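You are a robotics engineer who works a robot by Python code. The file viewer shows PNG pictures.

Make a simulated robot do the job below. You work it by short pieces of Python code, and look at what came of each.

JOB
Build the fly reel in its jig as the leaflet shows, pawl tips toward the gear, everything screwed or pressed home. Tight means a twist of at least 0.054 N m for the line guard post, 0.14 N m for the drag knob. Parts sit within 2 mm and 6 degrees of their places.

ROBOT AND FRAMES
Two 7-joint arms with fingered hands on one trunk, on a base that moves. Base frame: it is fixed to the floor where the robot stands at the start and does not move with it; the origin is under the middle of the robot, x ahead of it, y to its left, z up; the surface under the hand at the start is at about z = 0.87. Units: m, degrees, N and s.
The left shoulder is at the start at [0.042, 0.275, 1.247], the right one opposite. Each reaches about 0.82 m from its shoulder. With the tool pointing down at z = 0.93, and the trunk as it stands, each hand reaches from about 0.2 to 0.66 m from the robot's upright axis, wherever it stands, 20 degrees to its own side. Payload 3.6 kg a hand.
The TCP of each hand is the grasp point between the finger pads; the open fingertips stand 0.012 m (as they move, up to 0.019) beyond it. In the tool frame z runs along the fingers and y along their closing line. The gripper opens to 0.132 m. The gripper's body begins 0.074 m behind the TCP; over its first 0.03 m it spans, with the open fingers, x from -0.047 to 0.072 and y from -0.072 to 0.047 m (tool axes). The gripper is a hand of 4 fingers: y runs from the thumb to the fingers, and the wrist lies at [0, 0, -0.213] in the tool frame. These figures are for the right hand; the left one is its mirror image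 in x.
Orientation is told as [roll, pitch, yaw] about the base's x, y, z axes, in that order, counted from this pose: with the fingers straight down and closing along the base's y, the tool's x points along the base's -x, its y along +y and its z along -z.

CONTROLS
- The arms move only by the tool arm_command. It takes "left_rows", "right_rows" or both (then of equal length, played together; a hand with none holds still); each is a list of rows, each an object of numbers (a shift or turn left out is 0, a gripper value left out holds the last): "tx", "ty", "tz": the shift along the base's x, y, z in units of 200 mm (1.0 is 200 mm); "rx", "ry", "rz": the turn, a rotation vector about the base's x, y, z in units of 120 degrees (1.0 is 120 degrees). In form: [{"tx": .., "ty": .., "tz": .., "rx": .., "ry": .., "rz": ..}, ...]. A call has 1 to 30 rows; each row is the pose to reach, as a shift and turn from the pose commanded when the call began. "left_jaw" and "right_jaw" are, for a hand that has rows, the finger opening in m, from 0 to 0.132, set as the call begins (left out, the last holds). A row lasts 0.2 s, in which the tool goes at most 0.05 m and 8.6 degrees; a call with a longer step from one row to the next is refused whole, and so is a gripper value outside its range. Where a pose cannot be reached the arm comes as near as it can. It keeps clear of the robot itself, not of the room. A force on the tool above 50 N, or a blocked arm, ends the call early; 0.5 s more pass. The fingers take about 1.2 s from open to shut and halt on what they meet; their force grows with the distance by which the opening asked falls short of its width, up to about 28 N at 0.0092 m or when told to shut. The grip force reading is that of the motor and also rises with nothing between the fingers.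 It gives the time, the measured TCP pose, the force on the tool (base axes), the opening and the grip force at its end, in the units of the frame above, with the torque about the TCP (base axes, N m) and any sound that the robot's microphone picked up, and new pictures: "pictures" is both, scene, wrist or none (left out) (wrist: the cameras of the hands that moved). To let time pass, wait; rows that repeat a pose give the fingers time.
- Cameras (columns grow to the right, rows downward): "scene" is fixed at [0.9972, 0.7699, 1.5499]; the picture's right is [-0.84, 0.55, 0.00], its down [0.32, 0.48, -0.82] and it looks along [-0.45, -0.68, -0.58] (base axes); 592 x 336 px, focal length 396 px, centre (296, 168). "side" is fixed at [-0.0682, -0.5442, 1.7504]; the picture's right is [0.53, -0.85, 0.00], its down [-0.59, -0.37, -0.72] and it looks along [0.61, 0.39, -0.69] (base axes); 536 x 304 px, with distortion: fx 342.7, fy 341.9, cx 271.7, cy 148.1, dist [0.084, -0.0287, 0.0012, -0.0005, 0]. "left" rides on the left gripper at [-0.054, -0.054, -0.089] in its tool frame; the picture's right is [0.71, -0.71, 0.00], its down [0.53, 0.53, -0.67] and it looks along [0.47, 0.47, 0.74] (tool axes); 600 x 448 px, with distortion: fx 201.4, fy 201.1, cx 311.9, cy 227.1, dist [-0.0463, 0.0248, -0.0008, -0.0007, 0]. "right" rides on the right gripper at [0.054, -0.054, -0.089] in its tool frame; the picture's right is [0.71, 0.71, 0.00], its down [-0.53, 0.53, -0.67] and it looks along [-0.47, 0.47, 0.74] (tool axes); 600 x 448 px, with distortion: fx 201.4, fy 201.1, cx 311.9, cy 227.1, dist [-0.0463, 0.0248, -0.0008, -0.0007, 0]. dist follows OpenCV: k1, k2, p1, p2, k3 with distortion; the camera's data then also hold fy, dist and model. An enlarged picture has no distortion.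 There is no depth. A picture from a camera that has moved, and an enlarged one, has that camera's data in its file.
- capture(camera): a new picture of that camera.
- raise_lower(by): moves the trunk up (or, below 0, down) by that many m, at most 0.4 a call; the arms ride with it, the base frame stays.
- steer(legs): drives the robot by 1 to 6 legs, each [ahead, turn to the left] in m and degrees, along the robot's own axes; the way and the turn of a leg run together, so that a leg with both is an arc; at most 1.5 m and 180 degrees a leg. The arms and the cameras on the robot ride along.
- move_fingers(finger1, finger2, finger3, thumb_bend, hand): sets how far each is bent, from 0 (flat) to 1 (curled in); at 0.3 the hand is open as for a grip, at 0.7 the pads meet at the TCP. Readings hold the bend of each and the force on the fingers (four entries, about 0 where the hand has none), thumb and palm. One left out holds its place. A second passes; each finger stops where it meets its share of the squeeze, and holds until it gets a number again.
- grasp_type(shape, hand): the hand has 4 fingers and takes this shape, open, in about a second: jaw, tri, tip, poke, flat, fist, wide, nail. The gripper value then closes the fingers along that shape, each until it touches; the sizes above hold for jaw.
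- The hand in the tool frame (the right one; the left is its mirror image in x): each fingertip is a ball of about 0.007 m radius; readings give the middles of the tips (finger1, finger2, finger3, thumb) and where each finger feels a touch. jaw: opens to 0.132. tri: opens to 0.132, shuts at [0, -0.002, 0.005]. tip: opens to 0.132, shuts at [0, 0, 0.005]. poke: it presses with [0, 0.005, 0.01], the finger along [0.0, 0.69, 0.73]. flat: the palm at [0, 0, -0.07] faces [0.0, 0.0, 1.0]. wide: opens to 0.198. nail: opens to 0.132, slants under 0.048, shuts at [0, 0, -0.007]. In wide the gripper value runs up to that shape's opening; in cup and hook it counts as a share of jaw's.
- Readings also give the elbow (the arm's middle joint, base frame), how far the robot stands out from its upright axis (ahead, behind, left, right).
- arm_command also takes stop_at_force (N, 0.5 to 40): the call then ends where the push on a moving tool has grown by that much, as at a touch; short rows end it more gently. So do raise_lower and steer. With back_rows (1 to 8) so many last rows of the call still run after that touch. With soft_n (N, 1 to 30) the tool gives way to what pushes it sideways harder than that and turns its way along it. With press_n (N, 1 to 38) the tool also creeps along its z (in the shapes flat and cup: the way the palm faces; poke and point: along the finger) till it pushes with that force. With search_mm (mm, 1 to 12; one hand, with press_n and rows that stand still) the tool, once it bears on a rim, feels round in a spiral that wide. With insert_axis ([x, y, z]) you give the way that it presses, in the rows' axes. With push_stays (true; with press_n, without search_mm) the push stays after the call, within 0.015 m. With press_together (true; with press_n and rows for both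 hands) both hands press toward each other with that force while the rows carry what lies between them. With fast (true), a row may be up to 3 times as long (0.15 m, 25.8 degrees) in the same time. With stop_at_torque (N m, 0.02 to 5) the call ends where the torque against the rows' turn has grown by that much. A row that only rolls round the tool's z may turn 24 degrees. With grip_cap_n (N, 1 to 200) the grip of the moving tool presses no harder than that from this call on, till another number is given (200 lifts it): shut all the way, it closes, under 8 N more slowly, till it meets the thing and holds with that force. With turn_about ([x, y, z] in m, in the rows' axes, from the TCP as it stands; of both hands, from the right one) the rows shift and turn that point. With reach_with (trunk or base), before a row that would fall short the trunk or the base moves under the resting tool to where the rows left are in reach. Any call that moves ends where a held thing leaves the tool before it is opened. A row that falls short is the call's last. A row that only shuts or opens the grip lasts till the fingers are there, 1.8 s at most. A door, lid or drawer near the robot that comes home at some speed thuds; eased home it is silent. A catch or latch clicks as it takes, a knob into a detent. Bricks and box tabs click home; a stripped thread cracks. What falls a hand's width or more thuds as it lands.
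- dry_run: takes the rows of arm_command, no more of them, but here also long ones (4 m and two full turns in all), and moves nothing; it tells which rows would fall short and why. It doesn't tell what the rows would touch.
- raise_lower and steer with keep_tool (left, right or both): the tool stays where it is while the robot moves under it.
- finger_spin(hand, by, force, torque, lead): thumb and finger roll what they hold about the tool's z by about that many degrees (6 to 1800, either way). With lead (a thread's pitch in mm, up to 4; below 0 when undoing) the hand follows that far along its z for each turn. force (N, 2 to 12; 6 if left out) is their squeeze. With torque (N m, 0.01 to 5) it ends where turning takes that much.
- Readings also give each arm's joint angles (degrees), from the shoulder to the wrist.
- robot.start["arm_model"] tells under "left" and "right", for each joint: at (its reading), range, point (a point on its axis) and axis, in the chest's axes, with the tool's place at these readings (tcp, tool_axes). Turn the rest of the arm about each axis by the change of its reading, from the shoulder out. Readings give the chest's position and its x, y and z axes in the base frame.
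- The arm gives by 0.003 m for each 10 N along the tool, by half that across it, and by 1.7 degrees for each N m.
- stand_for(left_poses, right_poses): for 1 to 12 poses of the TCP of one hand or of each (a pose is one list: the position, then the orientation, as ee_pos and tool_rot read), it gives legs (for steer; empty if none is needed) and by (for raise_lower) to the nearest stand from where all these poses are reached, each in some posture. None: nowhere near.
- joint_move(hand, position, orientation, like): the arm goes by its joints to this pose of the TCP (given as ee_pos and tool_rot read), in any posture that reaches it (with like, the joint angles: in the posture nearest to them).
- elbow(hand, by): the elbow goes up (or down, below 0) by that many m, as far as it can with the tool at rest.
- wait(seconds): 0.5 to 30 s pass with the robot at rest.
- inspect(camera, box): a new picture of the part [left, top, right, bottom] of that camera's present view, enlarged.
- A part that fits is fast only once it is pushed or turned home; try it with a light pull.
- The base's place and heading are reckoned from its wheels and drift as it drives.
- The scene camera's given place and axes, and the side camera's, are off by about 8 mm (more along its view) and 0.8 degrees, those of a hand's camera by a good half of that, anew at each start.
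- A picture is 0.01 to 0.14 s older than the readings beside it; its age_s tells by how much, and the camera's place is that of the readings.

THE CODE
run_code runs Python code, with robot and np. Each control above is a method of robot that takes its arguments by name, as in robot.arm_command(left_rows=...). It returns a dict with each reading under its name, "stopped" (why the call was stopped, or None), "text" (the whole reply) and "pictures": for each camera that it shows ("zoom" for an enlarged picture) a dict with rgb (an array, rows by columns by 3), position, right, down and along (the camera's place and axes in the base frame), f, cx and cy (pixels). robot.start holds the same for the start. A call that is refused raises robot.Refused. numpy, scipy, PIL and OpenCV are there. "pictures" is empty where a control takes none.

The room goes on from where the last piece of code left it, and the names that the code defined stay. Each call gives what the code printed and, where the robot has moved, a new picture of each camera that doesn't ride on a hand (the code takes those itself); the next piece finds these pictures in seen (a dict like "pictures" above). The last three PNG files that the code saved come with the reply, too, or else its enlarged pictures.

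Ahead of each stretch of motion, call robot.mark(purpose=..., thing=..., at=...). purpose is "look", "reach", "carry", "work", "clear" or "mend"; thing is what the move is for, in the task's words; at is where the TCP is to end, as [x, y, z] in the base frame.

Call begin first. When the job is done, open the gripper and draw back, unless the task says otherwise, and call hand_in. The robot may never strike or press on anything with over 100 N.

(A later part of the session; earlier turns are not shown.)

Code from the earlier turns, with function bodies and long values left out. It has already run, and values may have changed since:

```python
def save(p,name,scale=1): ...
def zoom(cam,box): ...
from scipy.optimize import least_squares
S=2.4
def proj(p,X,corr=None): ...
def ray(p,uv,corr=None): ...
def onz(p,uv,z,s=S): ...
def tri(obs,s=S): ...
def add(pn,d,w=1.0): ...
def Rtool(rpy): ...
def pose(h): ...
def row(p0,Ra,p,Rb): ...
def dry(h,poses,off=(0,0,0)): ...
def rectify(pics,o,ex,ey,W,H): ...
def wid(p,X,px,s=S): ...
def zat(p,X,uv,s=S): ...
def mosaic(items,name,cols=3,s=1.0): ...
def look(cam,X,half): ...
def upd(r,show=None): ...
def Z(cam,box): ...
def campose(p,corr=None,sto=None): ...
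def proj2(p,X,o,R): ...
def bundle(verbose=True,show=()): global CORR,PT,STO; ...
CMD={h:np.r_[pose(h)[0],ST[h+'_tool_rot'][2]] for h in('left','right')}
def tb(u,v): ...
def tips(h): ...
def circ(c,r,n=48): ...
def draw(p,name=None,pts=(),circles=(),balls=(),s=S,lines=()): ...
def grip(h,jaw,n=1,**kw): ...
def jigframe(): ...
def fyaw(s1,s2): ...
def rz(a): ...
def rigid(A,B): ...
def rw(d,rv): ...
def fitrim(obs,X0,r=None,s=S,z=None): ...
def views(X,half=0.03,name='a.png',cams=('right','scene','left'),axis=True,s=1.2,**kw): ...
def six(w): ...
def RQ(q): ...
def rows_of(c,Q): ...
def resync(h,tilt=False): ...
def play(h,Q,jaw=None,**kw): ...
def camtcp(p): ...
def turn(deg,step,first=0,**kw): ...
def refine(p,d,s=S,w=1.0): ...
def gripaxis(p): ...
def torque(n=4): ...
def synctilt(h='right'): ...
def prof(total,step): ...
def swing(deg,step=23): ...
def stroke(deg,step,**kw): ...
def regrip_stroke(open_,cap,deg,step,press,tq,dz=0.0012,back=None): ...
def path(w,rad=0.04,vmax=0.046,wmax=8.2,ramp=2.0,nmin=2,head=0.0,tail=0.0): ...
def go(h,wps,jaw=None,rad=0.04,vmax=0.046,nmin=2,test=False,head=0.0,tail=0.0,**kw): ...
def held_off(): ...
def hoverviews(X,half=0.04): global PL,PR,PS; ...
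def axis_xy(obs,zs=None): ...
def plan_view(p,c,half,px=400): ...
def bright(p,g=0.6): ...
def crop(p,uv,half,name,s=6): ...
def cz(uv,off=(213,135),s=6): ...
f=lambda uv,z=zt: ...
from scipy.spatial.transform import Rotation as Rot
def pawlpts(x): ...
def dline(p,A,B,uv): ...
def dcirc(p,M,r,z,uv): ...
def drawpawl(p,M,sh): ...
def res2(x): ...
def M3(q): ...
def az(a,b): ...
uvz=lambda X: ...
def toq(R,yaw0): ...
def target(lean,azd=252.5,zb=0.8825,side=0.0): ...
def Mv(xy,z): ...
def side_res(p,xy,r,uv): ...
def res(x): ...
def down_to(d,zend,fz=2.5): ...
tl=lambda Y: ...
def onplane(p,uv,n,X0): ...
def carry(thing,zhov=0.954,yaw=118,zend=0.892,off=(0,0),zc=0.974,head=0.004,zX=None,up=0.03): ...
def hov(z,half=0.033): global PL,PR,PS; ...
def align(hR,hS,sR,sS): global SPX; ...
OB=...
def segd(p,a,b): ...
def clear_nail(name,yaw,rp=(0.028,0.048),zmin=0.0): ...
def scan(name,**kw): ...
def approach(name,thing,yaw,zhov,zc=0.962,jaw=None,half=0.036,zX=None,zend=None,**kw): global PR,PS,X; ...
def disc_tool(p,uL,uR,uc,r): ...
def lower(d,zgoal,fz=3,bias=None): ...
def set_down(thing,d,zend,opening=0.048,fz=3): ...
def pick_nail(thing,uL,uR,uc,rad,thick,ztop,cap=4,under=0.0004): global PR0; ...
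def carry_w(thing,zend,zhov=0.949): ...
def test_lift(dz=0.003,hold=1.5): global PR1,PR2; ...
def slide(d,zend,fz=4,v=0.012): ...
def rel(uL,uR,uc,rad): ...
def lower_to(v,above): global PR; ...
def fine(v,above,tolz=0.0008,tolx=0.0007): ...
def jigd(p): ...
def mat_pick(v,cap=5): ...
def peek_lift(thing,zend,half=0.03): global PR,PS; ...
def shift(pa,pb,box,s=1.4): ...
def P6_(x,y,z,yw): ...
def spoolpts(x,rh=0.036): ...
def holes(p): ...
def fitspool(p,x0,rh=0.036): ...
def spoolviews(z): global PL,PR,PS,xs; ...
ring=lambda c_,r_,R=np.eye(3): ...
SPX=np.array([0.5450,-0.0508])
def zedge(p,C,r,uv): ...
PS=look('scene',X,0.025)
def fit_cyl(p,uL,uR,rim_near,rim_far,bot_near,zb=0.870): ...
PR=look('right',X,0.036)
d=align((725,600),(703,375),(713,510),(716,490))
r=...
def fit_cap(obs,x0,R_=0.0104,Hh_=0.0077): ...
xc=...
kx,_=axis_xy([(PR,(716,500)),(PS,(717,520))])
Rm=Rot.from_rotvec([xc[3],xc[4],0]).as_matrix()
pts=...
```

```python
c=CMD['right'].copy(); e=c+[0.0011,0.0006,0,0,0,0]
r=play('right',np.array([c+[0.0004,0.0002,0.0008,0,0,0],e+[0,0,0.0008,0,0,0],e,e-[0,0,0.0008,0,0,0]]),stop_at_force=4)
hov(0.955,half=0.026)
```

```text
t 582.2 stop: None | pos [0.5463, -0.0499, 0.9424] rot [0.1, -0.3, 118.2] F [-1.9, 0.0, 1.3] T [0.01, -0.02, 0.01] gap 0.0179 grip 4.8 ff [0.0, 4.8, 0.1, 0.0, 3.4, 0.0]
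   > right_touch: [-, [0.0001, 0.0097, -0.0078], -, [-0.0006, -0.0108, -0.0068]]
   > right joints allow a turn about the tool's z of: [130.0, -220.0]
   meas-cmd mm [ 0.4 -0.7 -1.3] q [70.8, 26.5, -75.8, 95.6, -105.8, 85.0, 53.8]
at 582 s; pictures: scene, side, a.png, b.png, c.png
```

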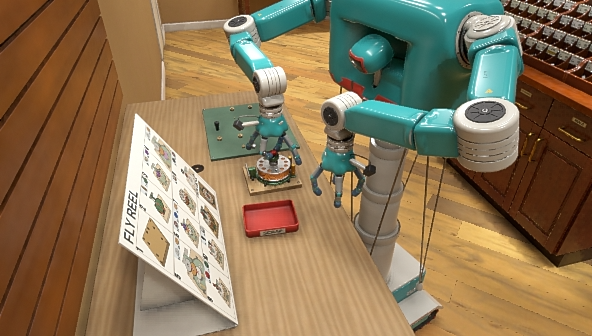

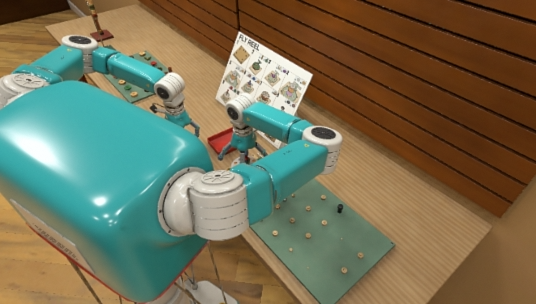

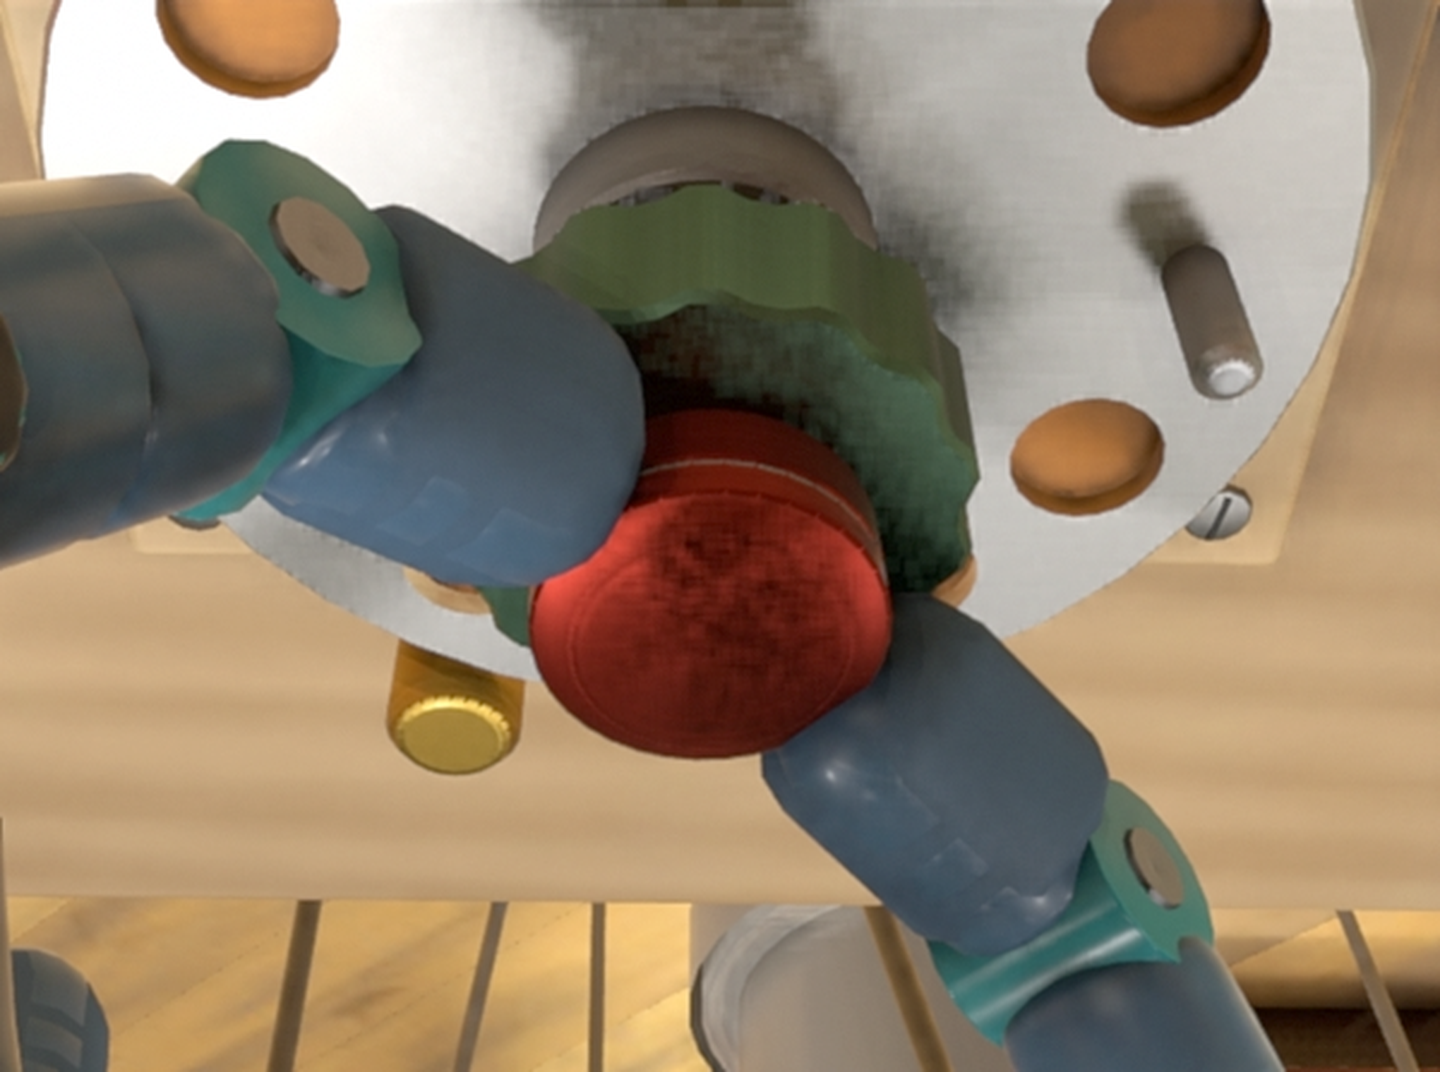

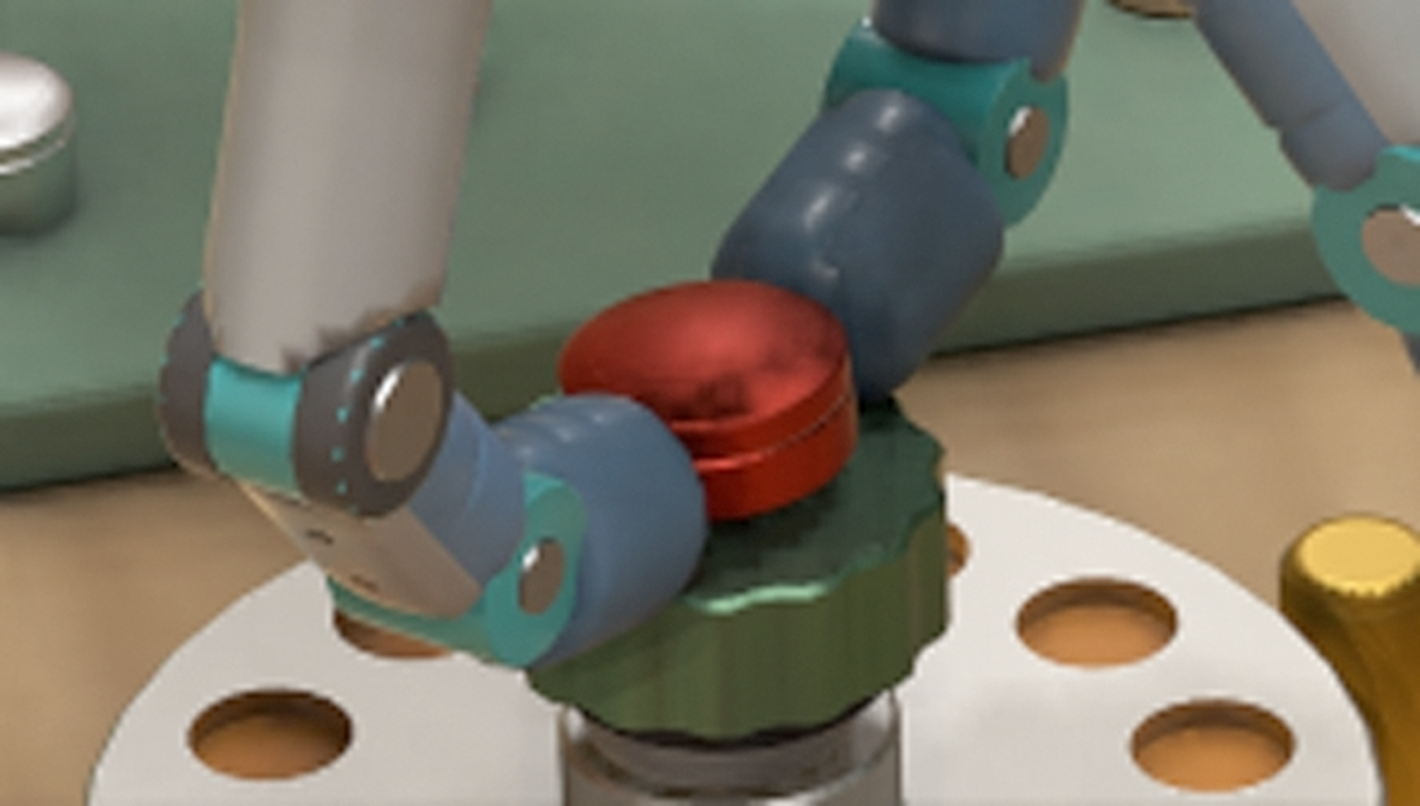

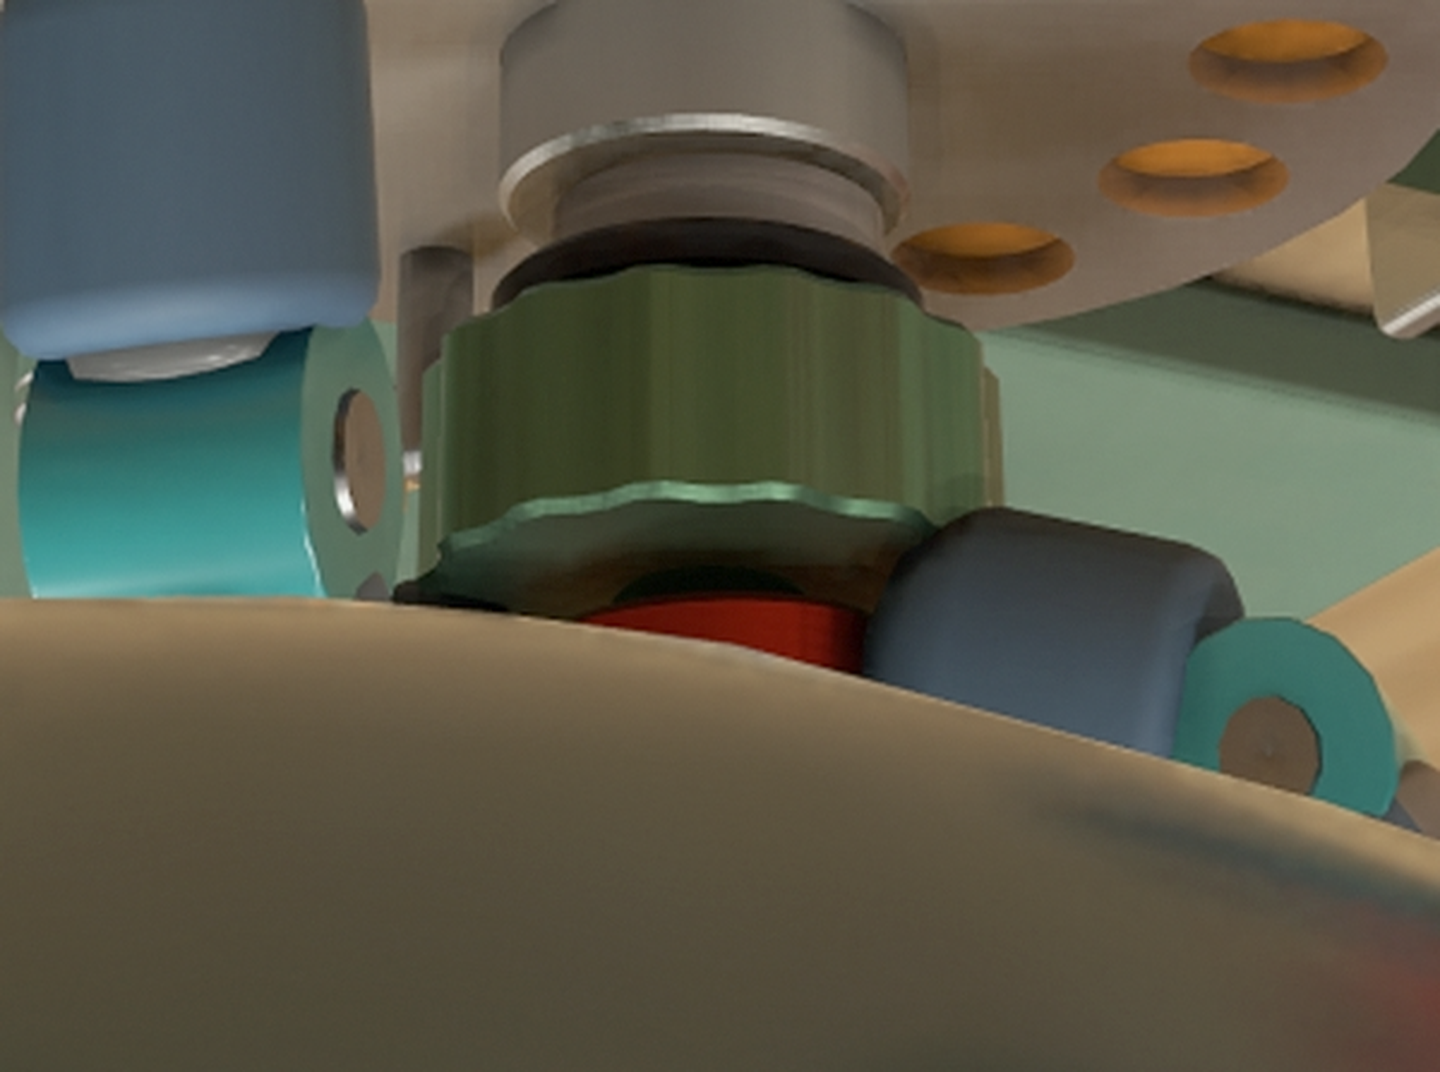

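```python
robot.mark(purpose='work',thing='red cap',at=[SPX[0],SPX[1],0.962])
r=grip('right',0.034,grip_cap_n=200)
PSa=look('scene',np.r_[SPX,0.947],0.02); PRa=look('right',np.r_[SPX,0.947],0.028)
c=CMD['right'].copy()
r=go('right',[[c[0]-0.0006,c[1]-0.0002,0.975,c[3]]],head=0.006)
r=upd(robot.move_fingers(finger1=0.68,finger2=0.68,finger3=0.68,thumb_bend=0.68,hand='right'),'right'); print(r['right_fingertips'],r['right_shape'],r['right_bend'])
PS=look('scene',np.r_[SPX,0.955],0.03); PR=look('right',np.r_[SPX,0.955],0.035); PL=look('left',np.r_[SPX,0.94],0.02)
mosaic([draw(bright(p,0.75),s=1.4) for p in (PSa,PRa,PS,PR)],'a.png',2); save(bright(PL,0.7),'c.png',S)
```

```text
t 583.7 stop: None | pos [0.5449, -0.0482, 0.9411] rot [0.3, -0.2, 118.1] F [-0.1, 0.1, 0.1] T [-0.01, 0.05, 0.01] gap 0.0331 grip 0.0 ff [0.0, 0.0, 0.0, 0.0, 0.0, 0.1]
   > left_mean force: [0.09, 0.11, 0.09]
   > right_mean force: [-0.43, -0.15, 0.5]
   > right joints allow a turn about the tool's z of: [130.0, -220.0]
   tips mm [[93.2, 0.0, -7.0], [0.0, 22.5, -7.3], [-96.3, -0.1, -9.3], [0.0, -24.2, -6.4]]
t 585.0 stop: None | pos [0.5451, -0.049, 0.9724] rot [0.2, -0.1, 118.2] F [1.0, 0.5, -0.2] T [-0.01, -0.03, 0.01] gap 0.0332 grip 0.1 ff [0.0, 0.1, 0.0, 0.0, 0.0, 0.0]
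   > right joints allow a turn about the tool's z of: [130.0, -230.0]
   meas-cmd mm [-0.2  0.4 -2.6] q [73.2, 27.7, -73.6, 97.9, -103.1, 87.6, 55.0]
t 586.3 stop: None | pos [0.5453, -0.0491, 0.9722] rot [0.2, -0.2, 118.1] F [0.4, -0.2, 0.4] T [-0.01, -0.02, 0.02] gap 0.0288 grip 0.1 ff [0.1, 0.1, 0.0, 0.0, 0.0, 0.1]
   > left_mean force: [0.11, 0.2, 0.01]
   > right_mean force: [0.0, 0.24, 0.15]
[[0.0421, 0.0001, 0.0136], [0.0006, 0.0046, -0.0006], [-0.0448, 0.0001, 0.0117], [-0.0003, -0.0067, 0.002]] fingers [0.46, 0.73, 0.45, 0.68]
at 586 s; pictures: scene, side, a.png, c.png
```

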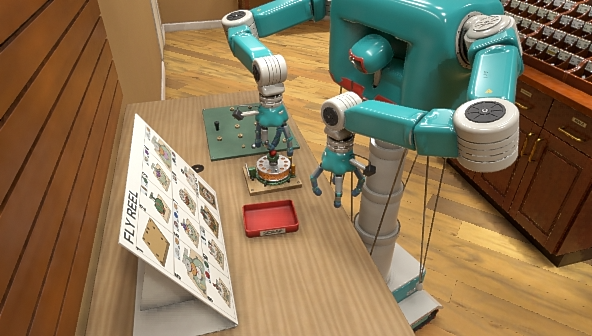

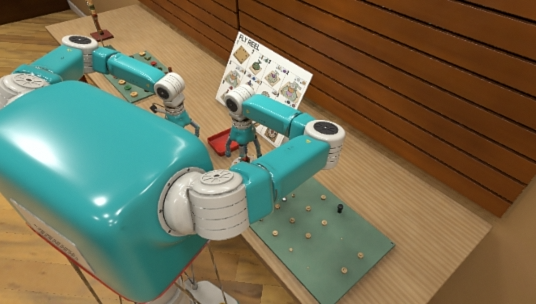

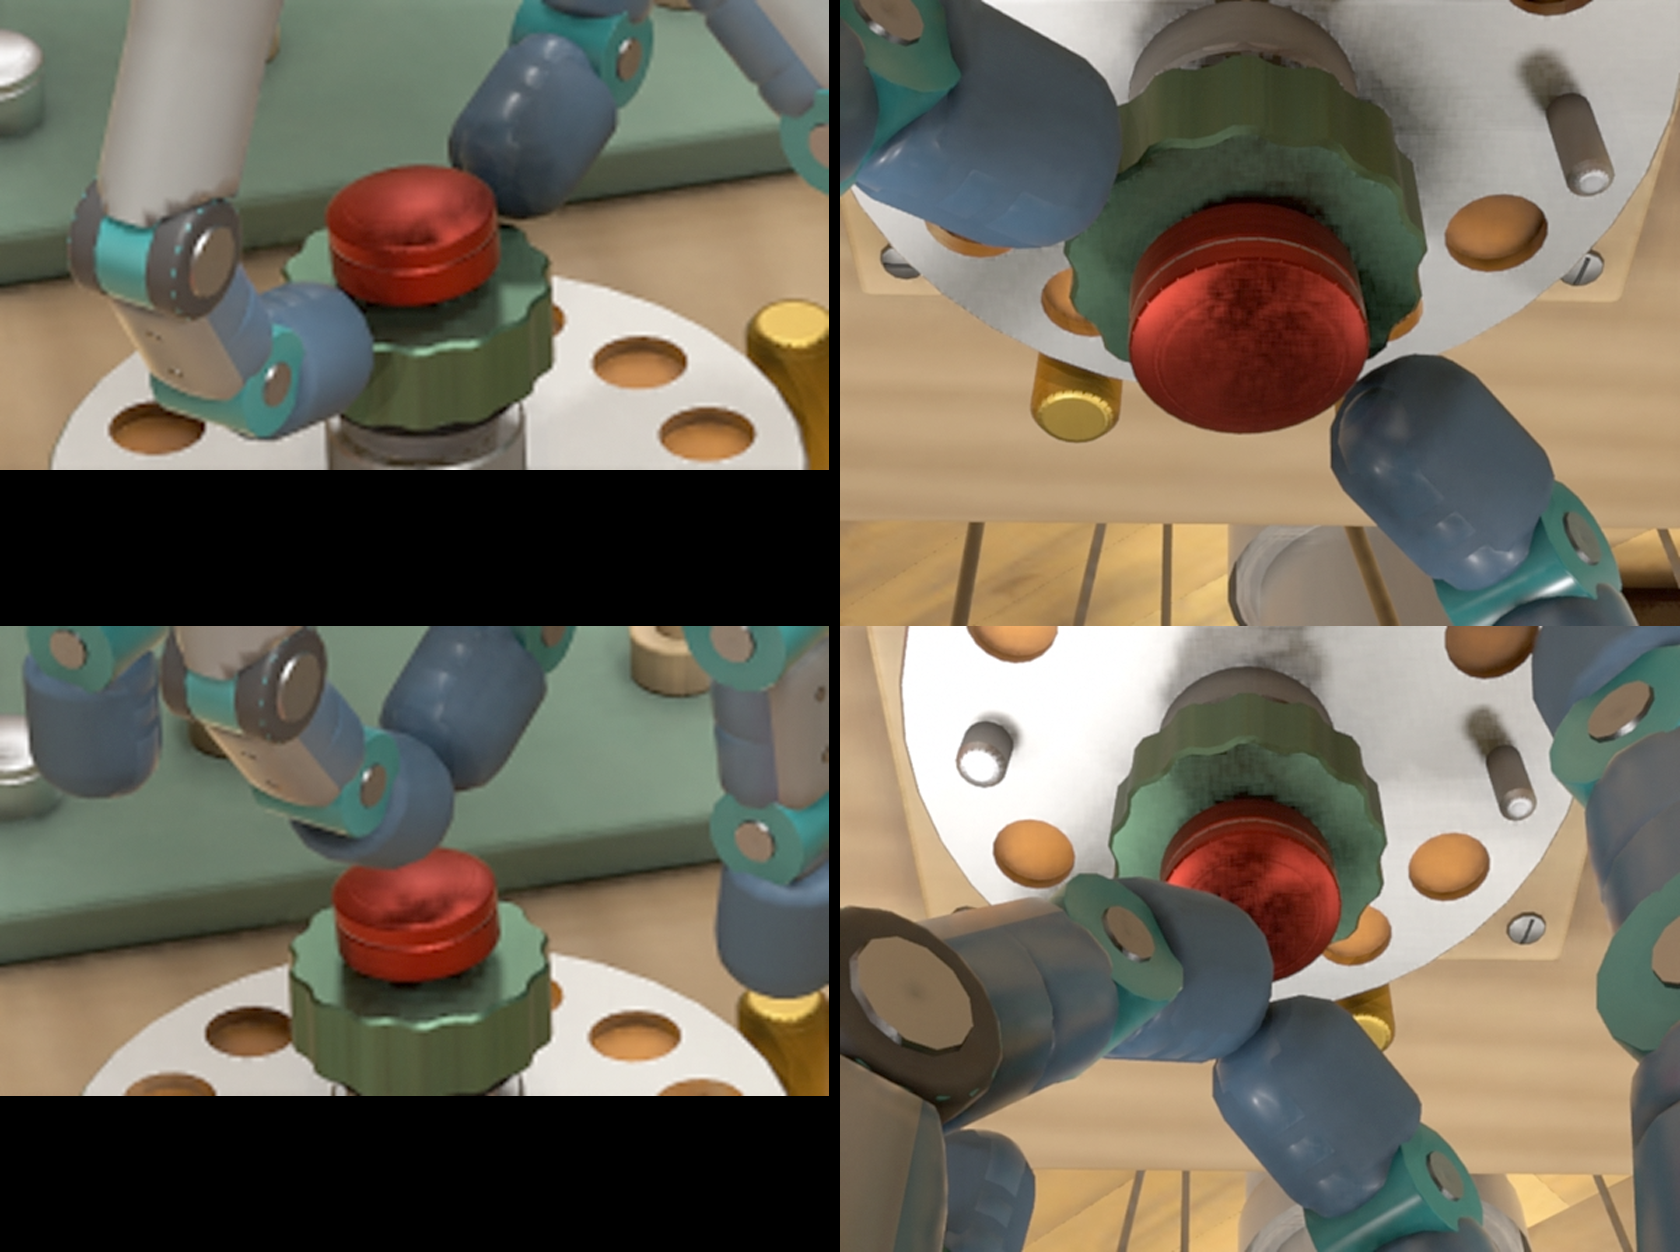

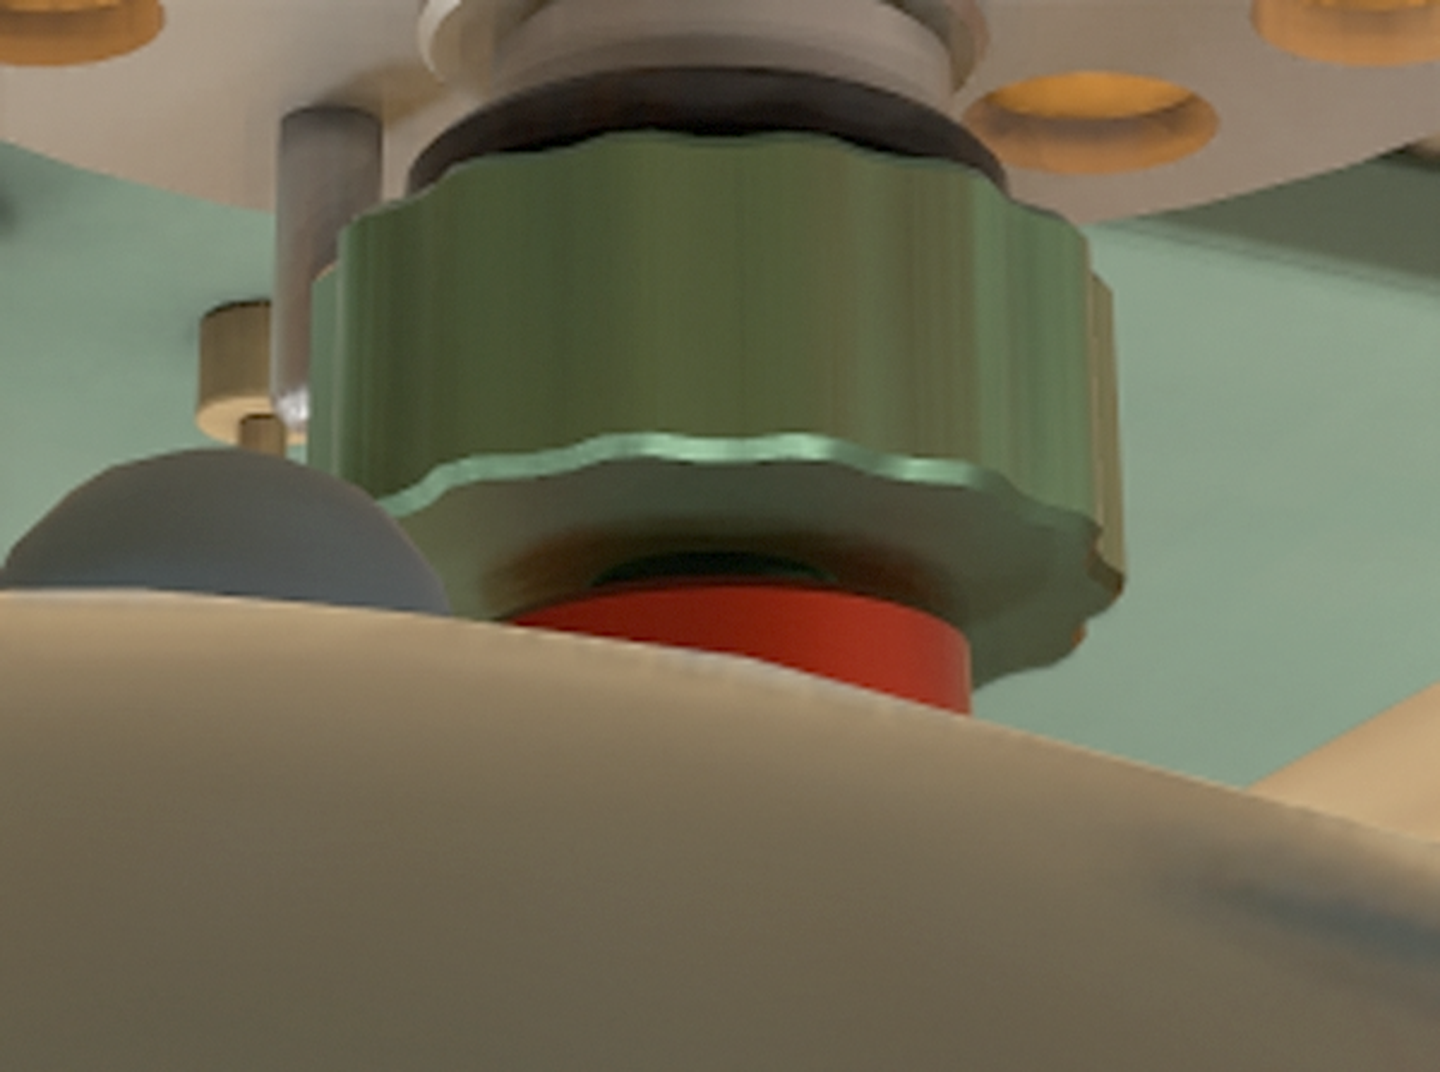

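```python
resync('right'); c=CMD['right'].copy(); Ra=pose('right')[1]; tc=gripaxis(PR)
kx=onz(PR,np.array([1250-840,904-626])*S/1.4,0.953); print(kx,tc)
d=(kx-tc)[:2]+(Ra@np.array([0,0.002,0]))[:2]; print(d)
e=c.copy(); e[:2]+=d
r=play('right',np.array([e-[0,0,dz,0,0,0] for dz in (0.003,0.007,0.009)]),stop_at_force=3)
r=upd(robot.arm_command(right_rows=[{'tx':0.0}]*8,press_n=15),'right'); resync('right'); print(r['right_fingertips'])
PS=look('scene',np.r_[SPX,0.95],0.025); PR=look('right',np.r_[SPX,0.95],0.03); PL=look('left',np.r_[SPX,0.94],0.02)
mosaic([draw(bright(p,0.75),s=1.4) for p in (PS,PR)],'a.png',2); save(bright(PL,0.7),'c.png',S)
```

```text
[ 0.5487 -0.0508  0.953 ] [ 0.5453 -0.0501  0.9719]
[ 0.0016 -0.0017]
t 587.8 stop: stopped in row 3 (right hand): the force on the tool changed by as much as was asked; the commanded pose now lies on the row's line, as far along as the tool got | pos [0.5462, -0.0497, 0.9637] rot [0.1, -0.3, 118.3] F [-2.5, 1.4, -0.1] T [-0.02, 0.03, 0.03] gap 0.0004 grip 3.6 ff [1.1, 1.8, 3.7, 0.0, 0.1, 0.0]
   > right_touch: [[0.0111, 0.0021, 0.0144], [-0.0008, 0.0085, 0.0134], [-0.0102, -0.0015, 0.0131], -]
   > right joints allow a turn about the tool's z of: [130.0, -220.0]
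   > stopped in row 3 (right hand): the force on the tool changed by as much as was asked; the commanded pose now lies on the row's line, as far along as the tool got
   meas-cmd mm [0. 0. 0.] q [72.5, 27.5, -74.2, 97.1, -103.8, 86.8, 54.3]
t 589.5 stop: None | pos [0.544, -0.0501, 0.9629] rot [-0.1, -0.5, 117.7] F [-3.2, 1.0, 13.4] T [0.11, 0.06, 0.04] gap 0.001 grip 8.8 ff [2.1, 0.1, 14.7, 0.0, 0.0, 0.0]
   > left_mean force: [0.14, 0.03, 0.16]
   > right_mean force: [-1.83, -1.74, 13.7]
   > right_touch: [[0.0112, 0.0005, 0.0134], -, [-0.0057, -0.001, 0.0114], -]
   > right joints allow a turn about the tool's z of: [130.0, -220.0]
   > heard: snap
[[0.013, 0.0004, 0.005], [0.0, 0.0104, 0.0047], [-0.0066, 0.0001, 0.0041], [0.0001, -0.01, 0.0048]]
at 590 s; pictures: scene, side, a.png, c.png
```

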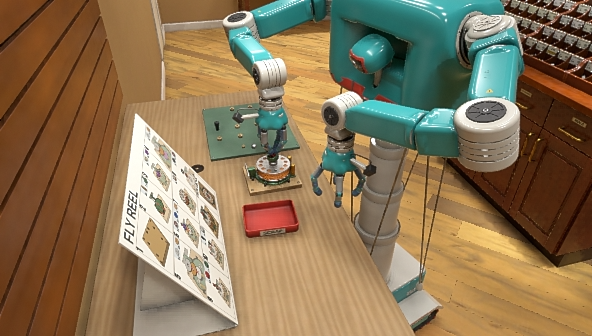

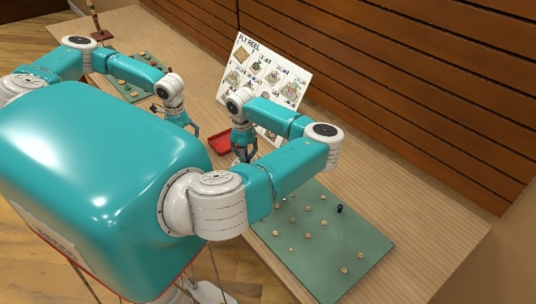

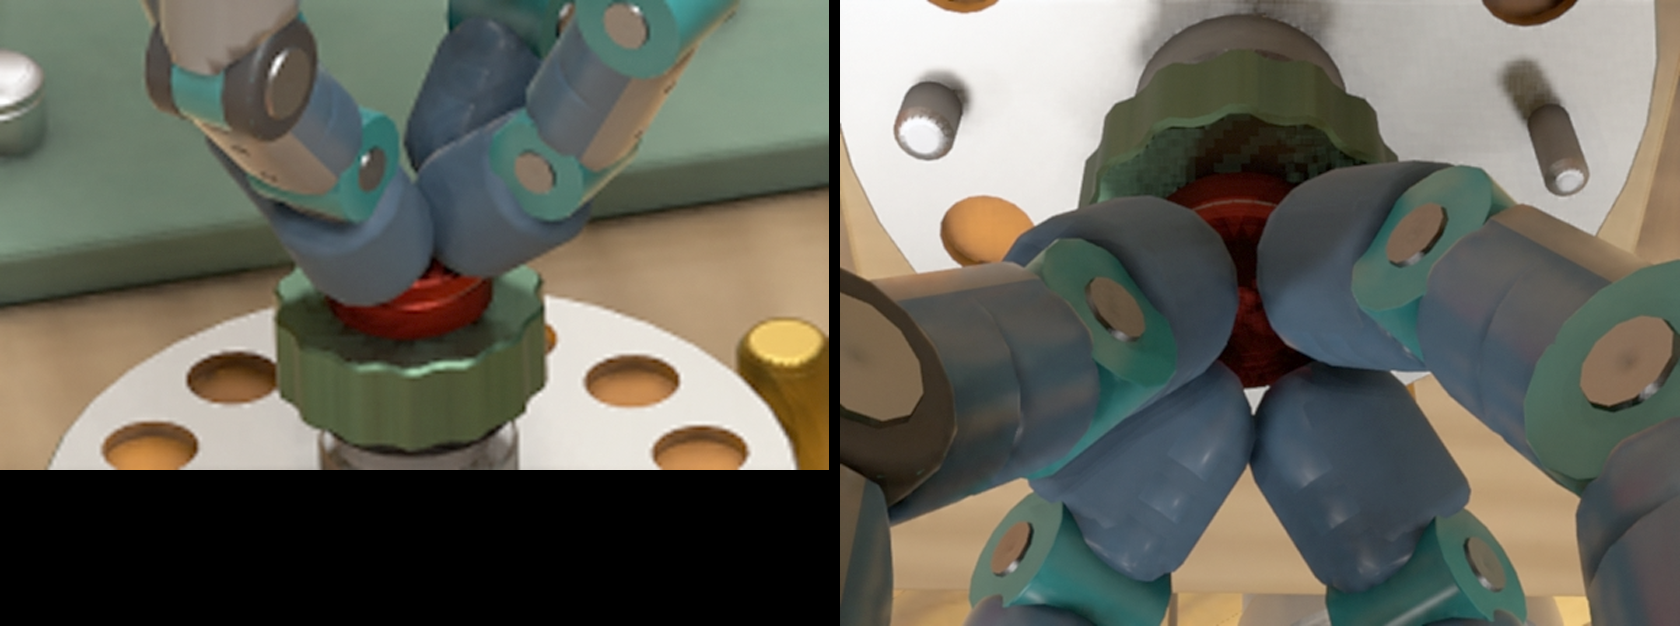

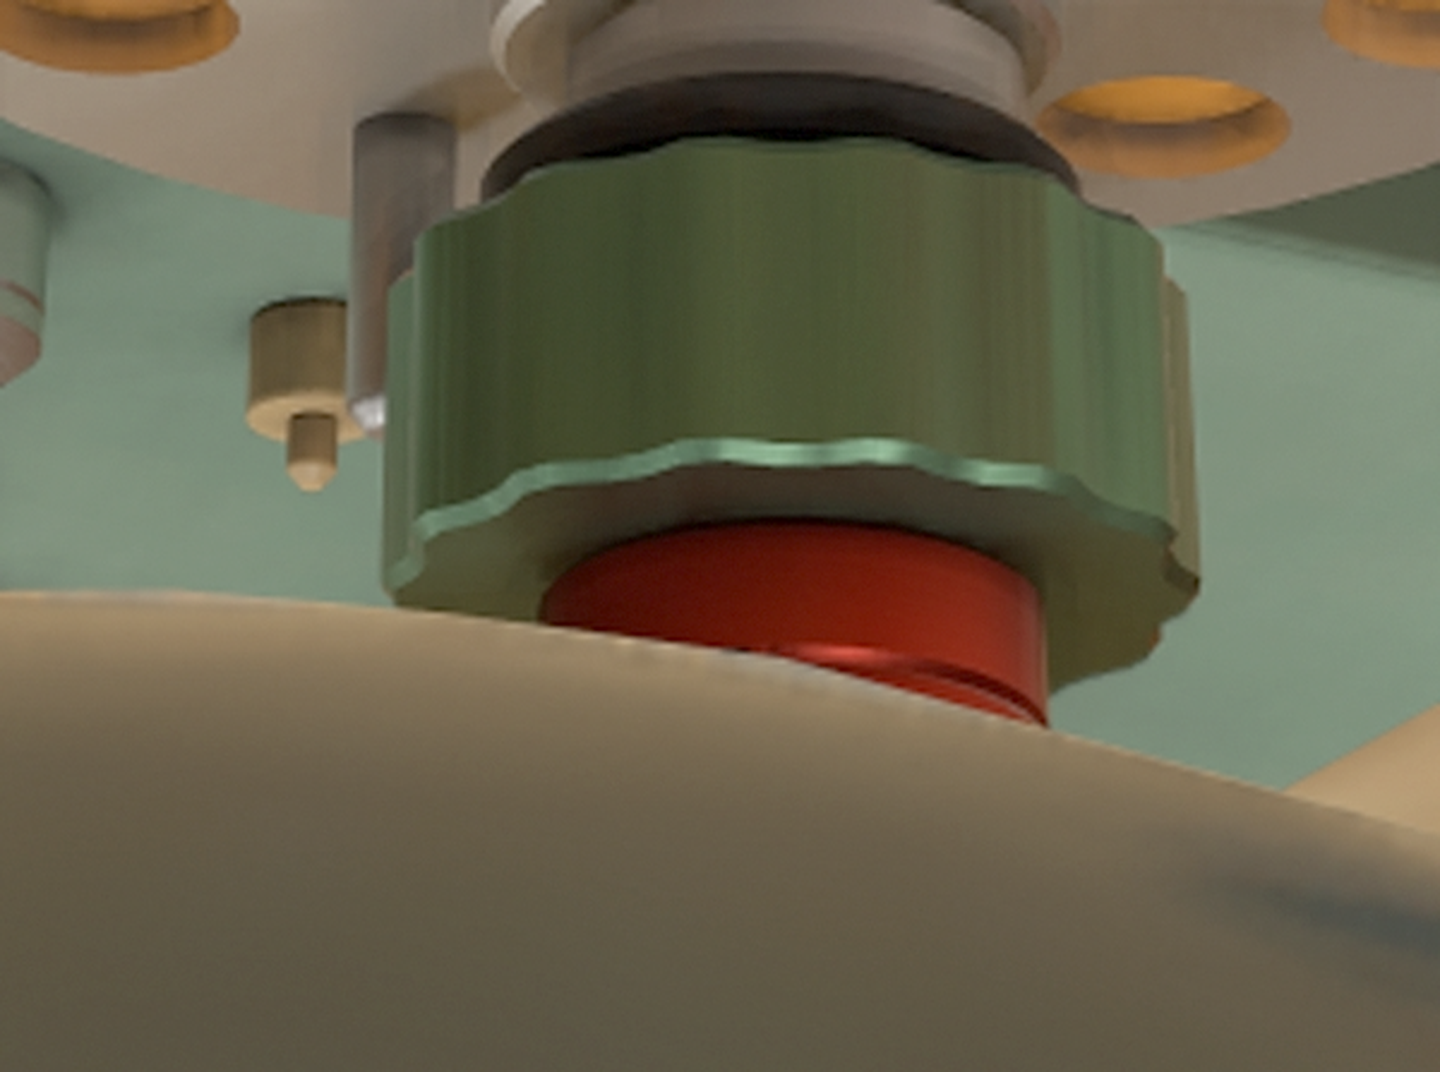

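```python
X=PT['cw'].copy()
robot.mark(purpose='reach',thing='counterweight',at=[X[0],X[1],0.870])
c=CMD['right'].copy(); u=X[:2]-c[:2]; u/=np.linalg.norm(u); yaw=143
r=go('right',[[c[0],c[1],0.984,c[3]],[*(c[:2]+u*0.03),0.988,c[3]+3]],rad=0.01,head=0.008)
r=upd(robot.grasp_type(shape='nail',hand='right'),'right')
PRk=look('right',np.r_[SPX,0.915],0.07); xs=fitspool(PRk,[*SPX,0.913,252.5,0,0])
c=CMD['right'].copy()
r=go('right',[[*(X[:2]-u*0.02),0.985,yaw-3],[X[0],X[1],0.92,yaw],[X[0],X[1],0.886,yaw]],rad=0.03,tail=0.003,vmax=0.03,jaw=0.027,grip_cap_n=200)
print(r['right_fingertips'])
PR=look('right',X,0.03); PS=look('scene',X,0.025)
save(bright(PR,0.8),'a.png',S); save(bright(PS,0.8),'b.png',S); save(bright(PRk,0.8),'c.png',S)
```

```text
t 590.5 stop: stopped in row 3 (right hand): the held thing left the tool; the commanded pose is now the measured one | pos [0.5463, -0.0521, 0.9691] rot [0.6, -0.2, 118.0] F [0.6, -0.3, 0.2] T [-0.01, 0.02, -0.02] gap 0.0001 grip 0.0 ff [0.0, 0.1, 0.0, 0.0, 0.0, 0.1]
   > right joints allow a turn about the tool's z of: [130.0, -220.0]
   > stopped in row 3 (right hand): the held thing left the tool; the commanded pose is now the measured one
   meas-cmd mm [0. 0. 0.] q [72.9, 27.9, -73.9, 97.5, -103.1, 87.4, 54.5]
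t 591.4 stop: None | pos [0.547, -0.0524, 0.9692] rot [0.5, -0.2, 118.0] F [-0.5, 0.1, 1.1] T [-0.03, -0.02, -0.02] gap 0.1183 grip 0.0 ff [0.0, 0.1, 0.0, 0.0, 0.1, 0.0]
n 7 rms 0.08 flange centre [ 0.5458 -0.0503  0.9119] long pin az 251.4 tilt deg [0.2  0.21]
t 594.5 stop: None | pos [0.52, -0.218, 0.8848] rot [0.5, -0.4, 142.8] F [-0.1, -0.3, -0.9] T [0.0, 0.01, 0.01] gap 0.027 grip 0.0 ff [0.0, 0.0, 0.0, 0.0, 0.0, 0.0]
   > right joints allow a turn about the tool's z of: [180.0, -200.0]
   meas-cmd mm [-1.   0.2 -1.2] q [57.7, 52.5, -78.5, 111.2, -111.7, 75.6, 19.2]
[[0.0971, -0.0001, -0.0095], [0.0004, 0.02, -0.0072], [-0.0962, 0.0002, -0.0085], [0.0002, -0.0196, -0.0074]]
at 595 s; pictures: scene, side, a.png, b.png, c.png
```

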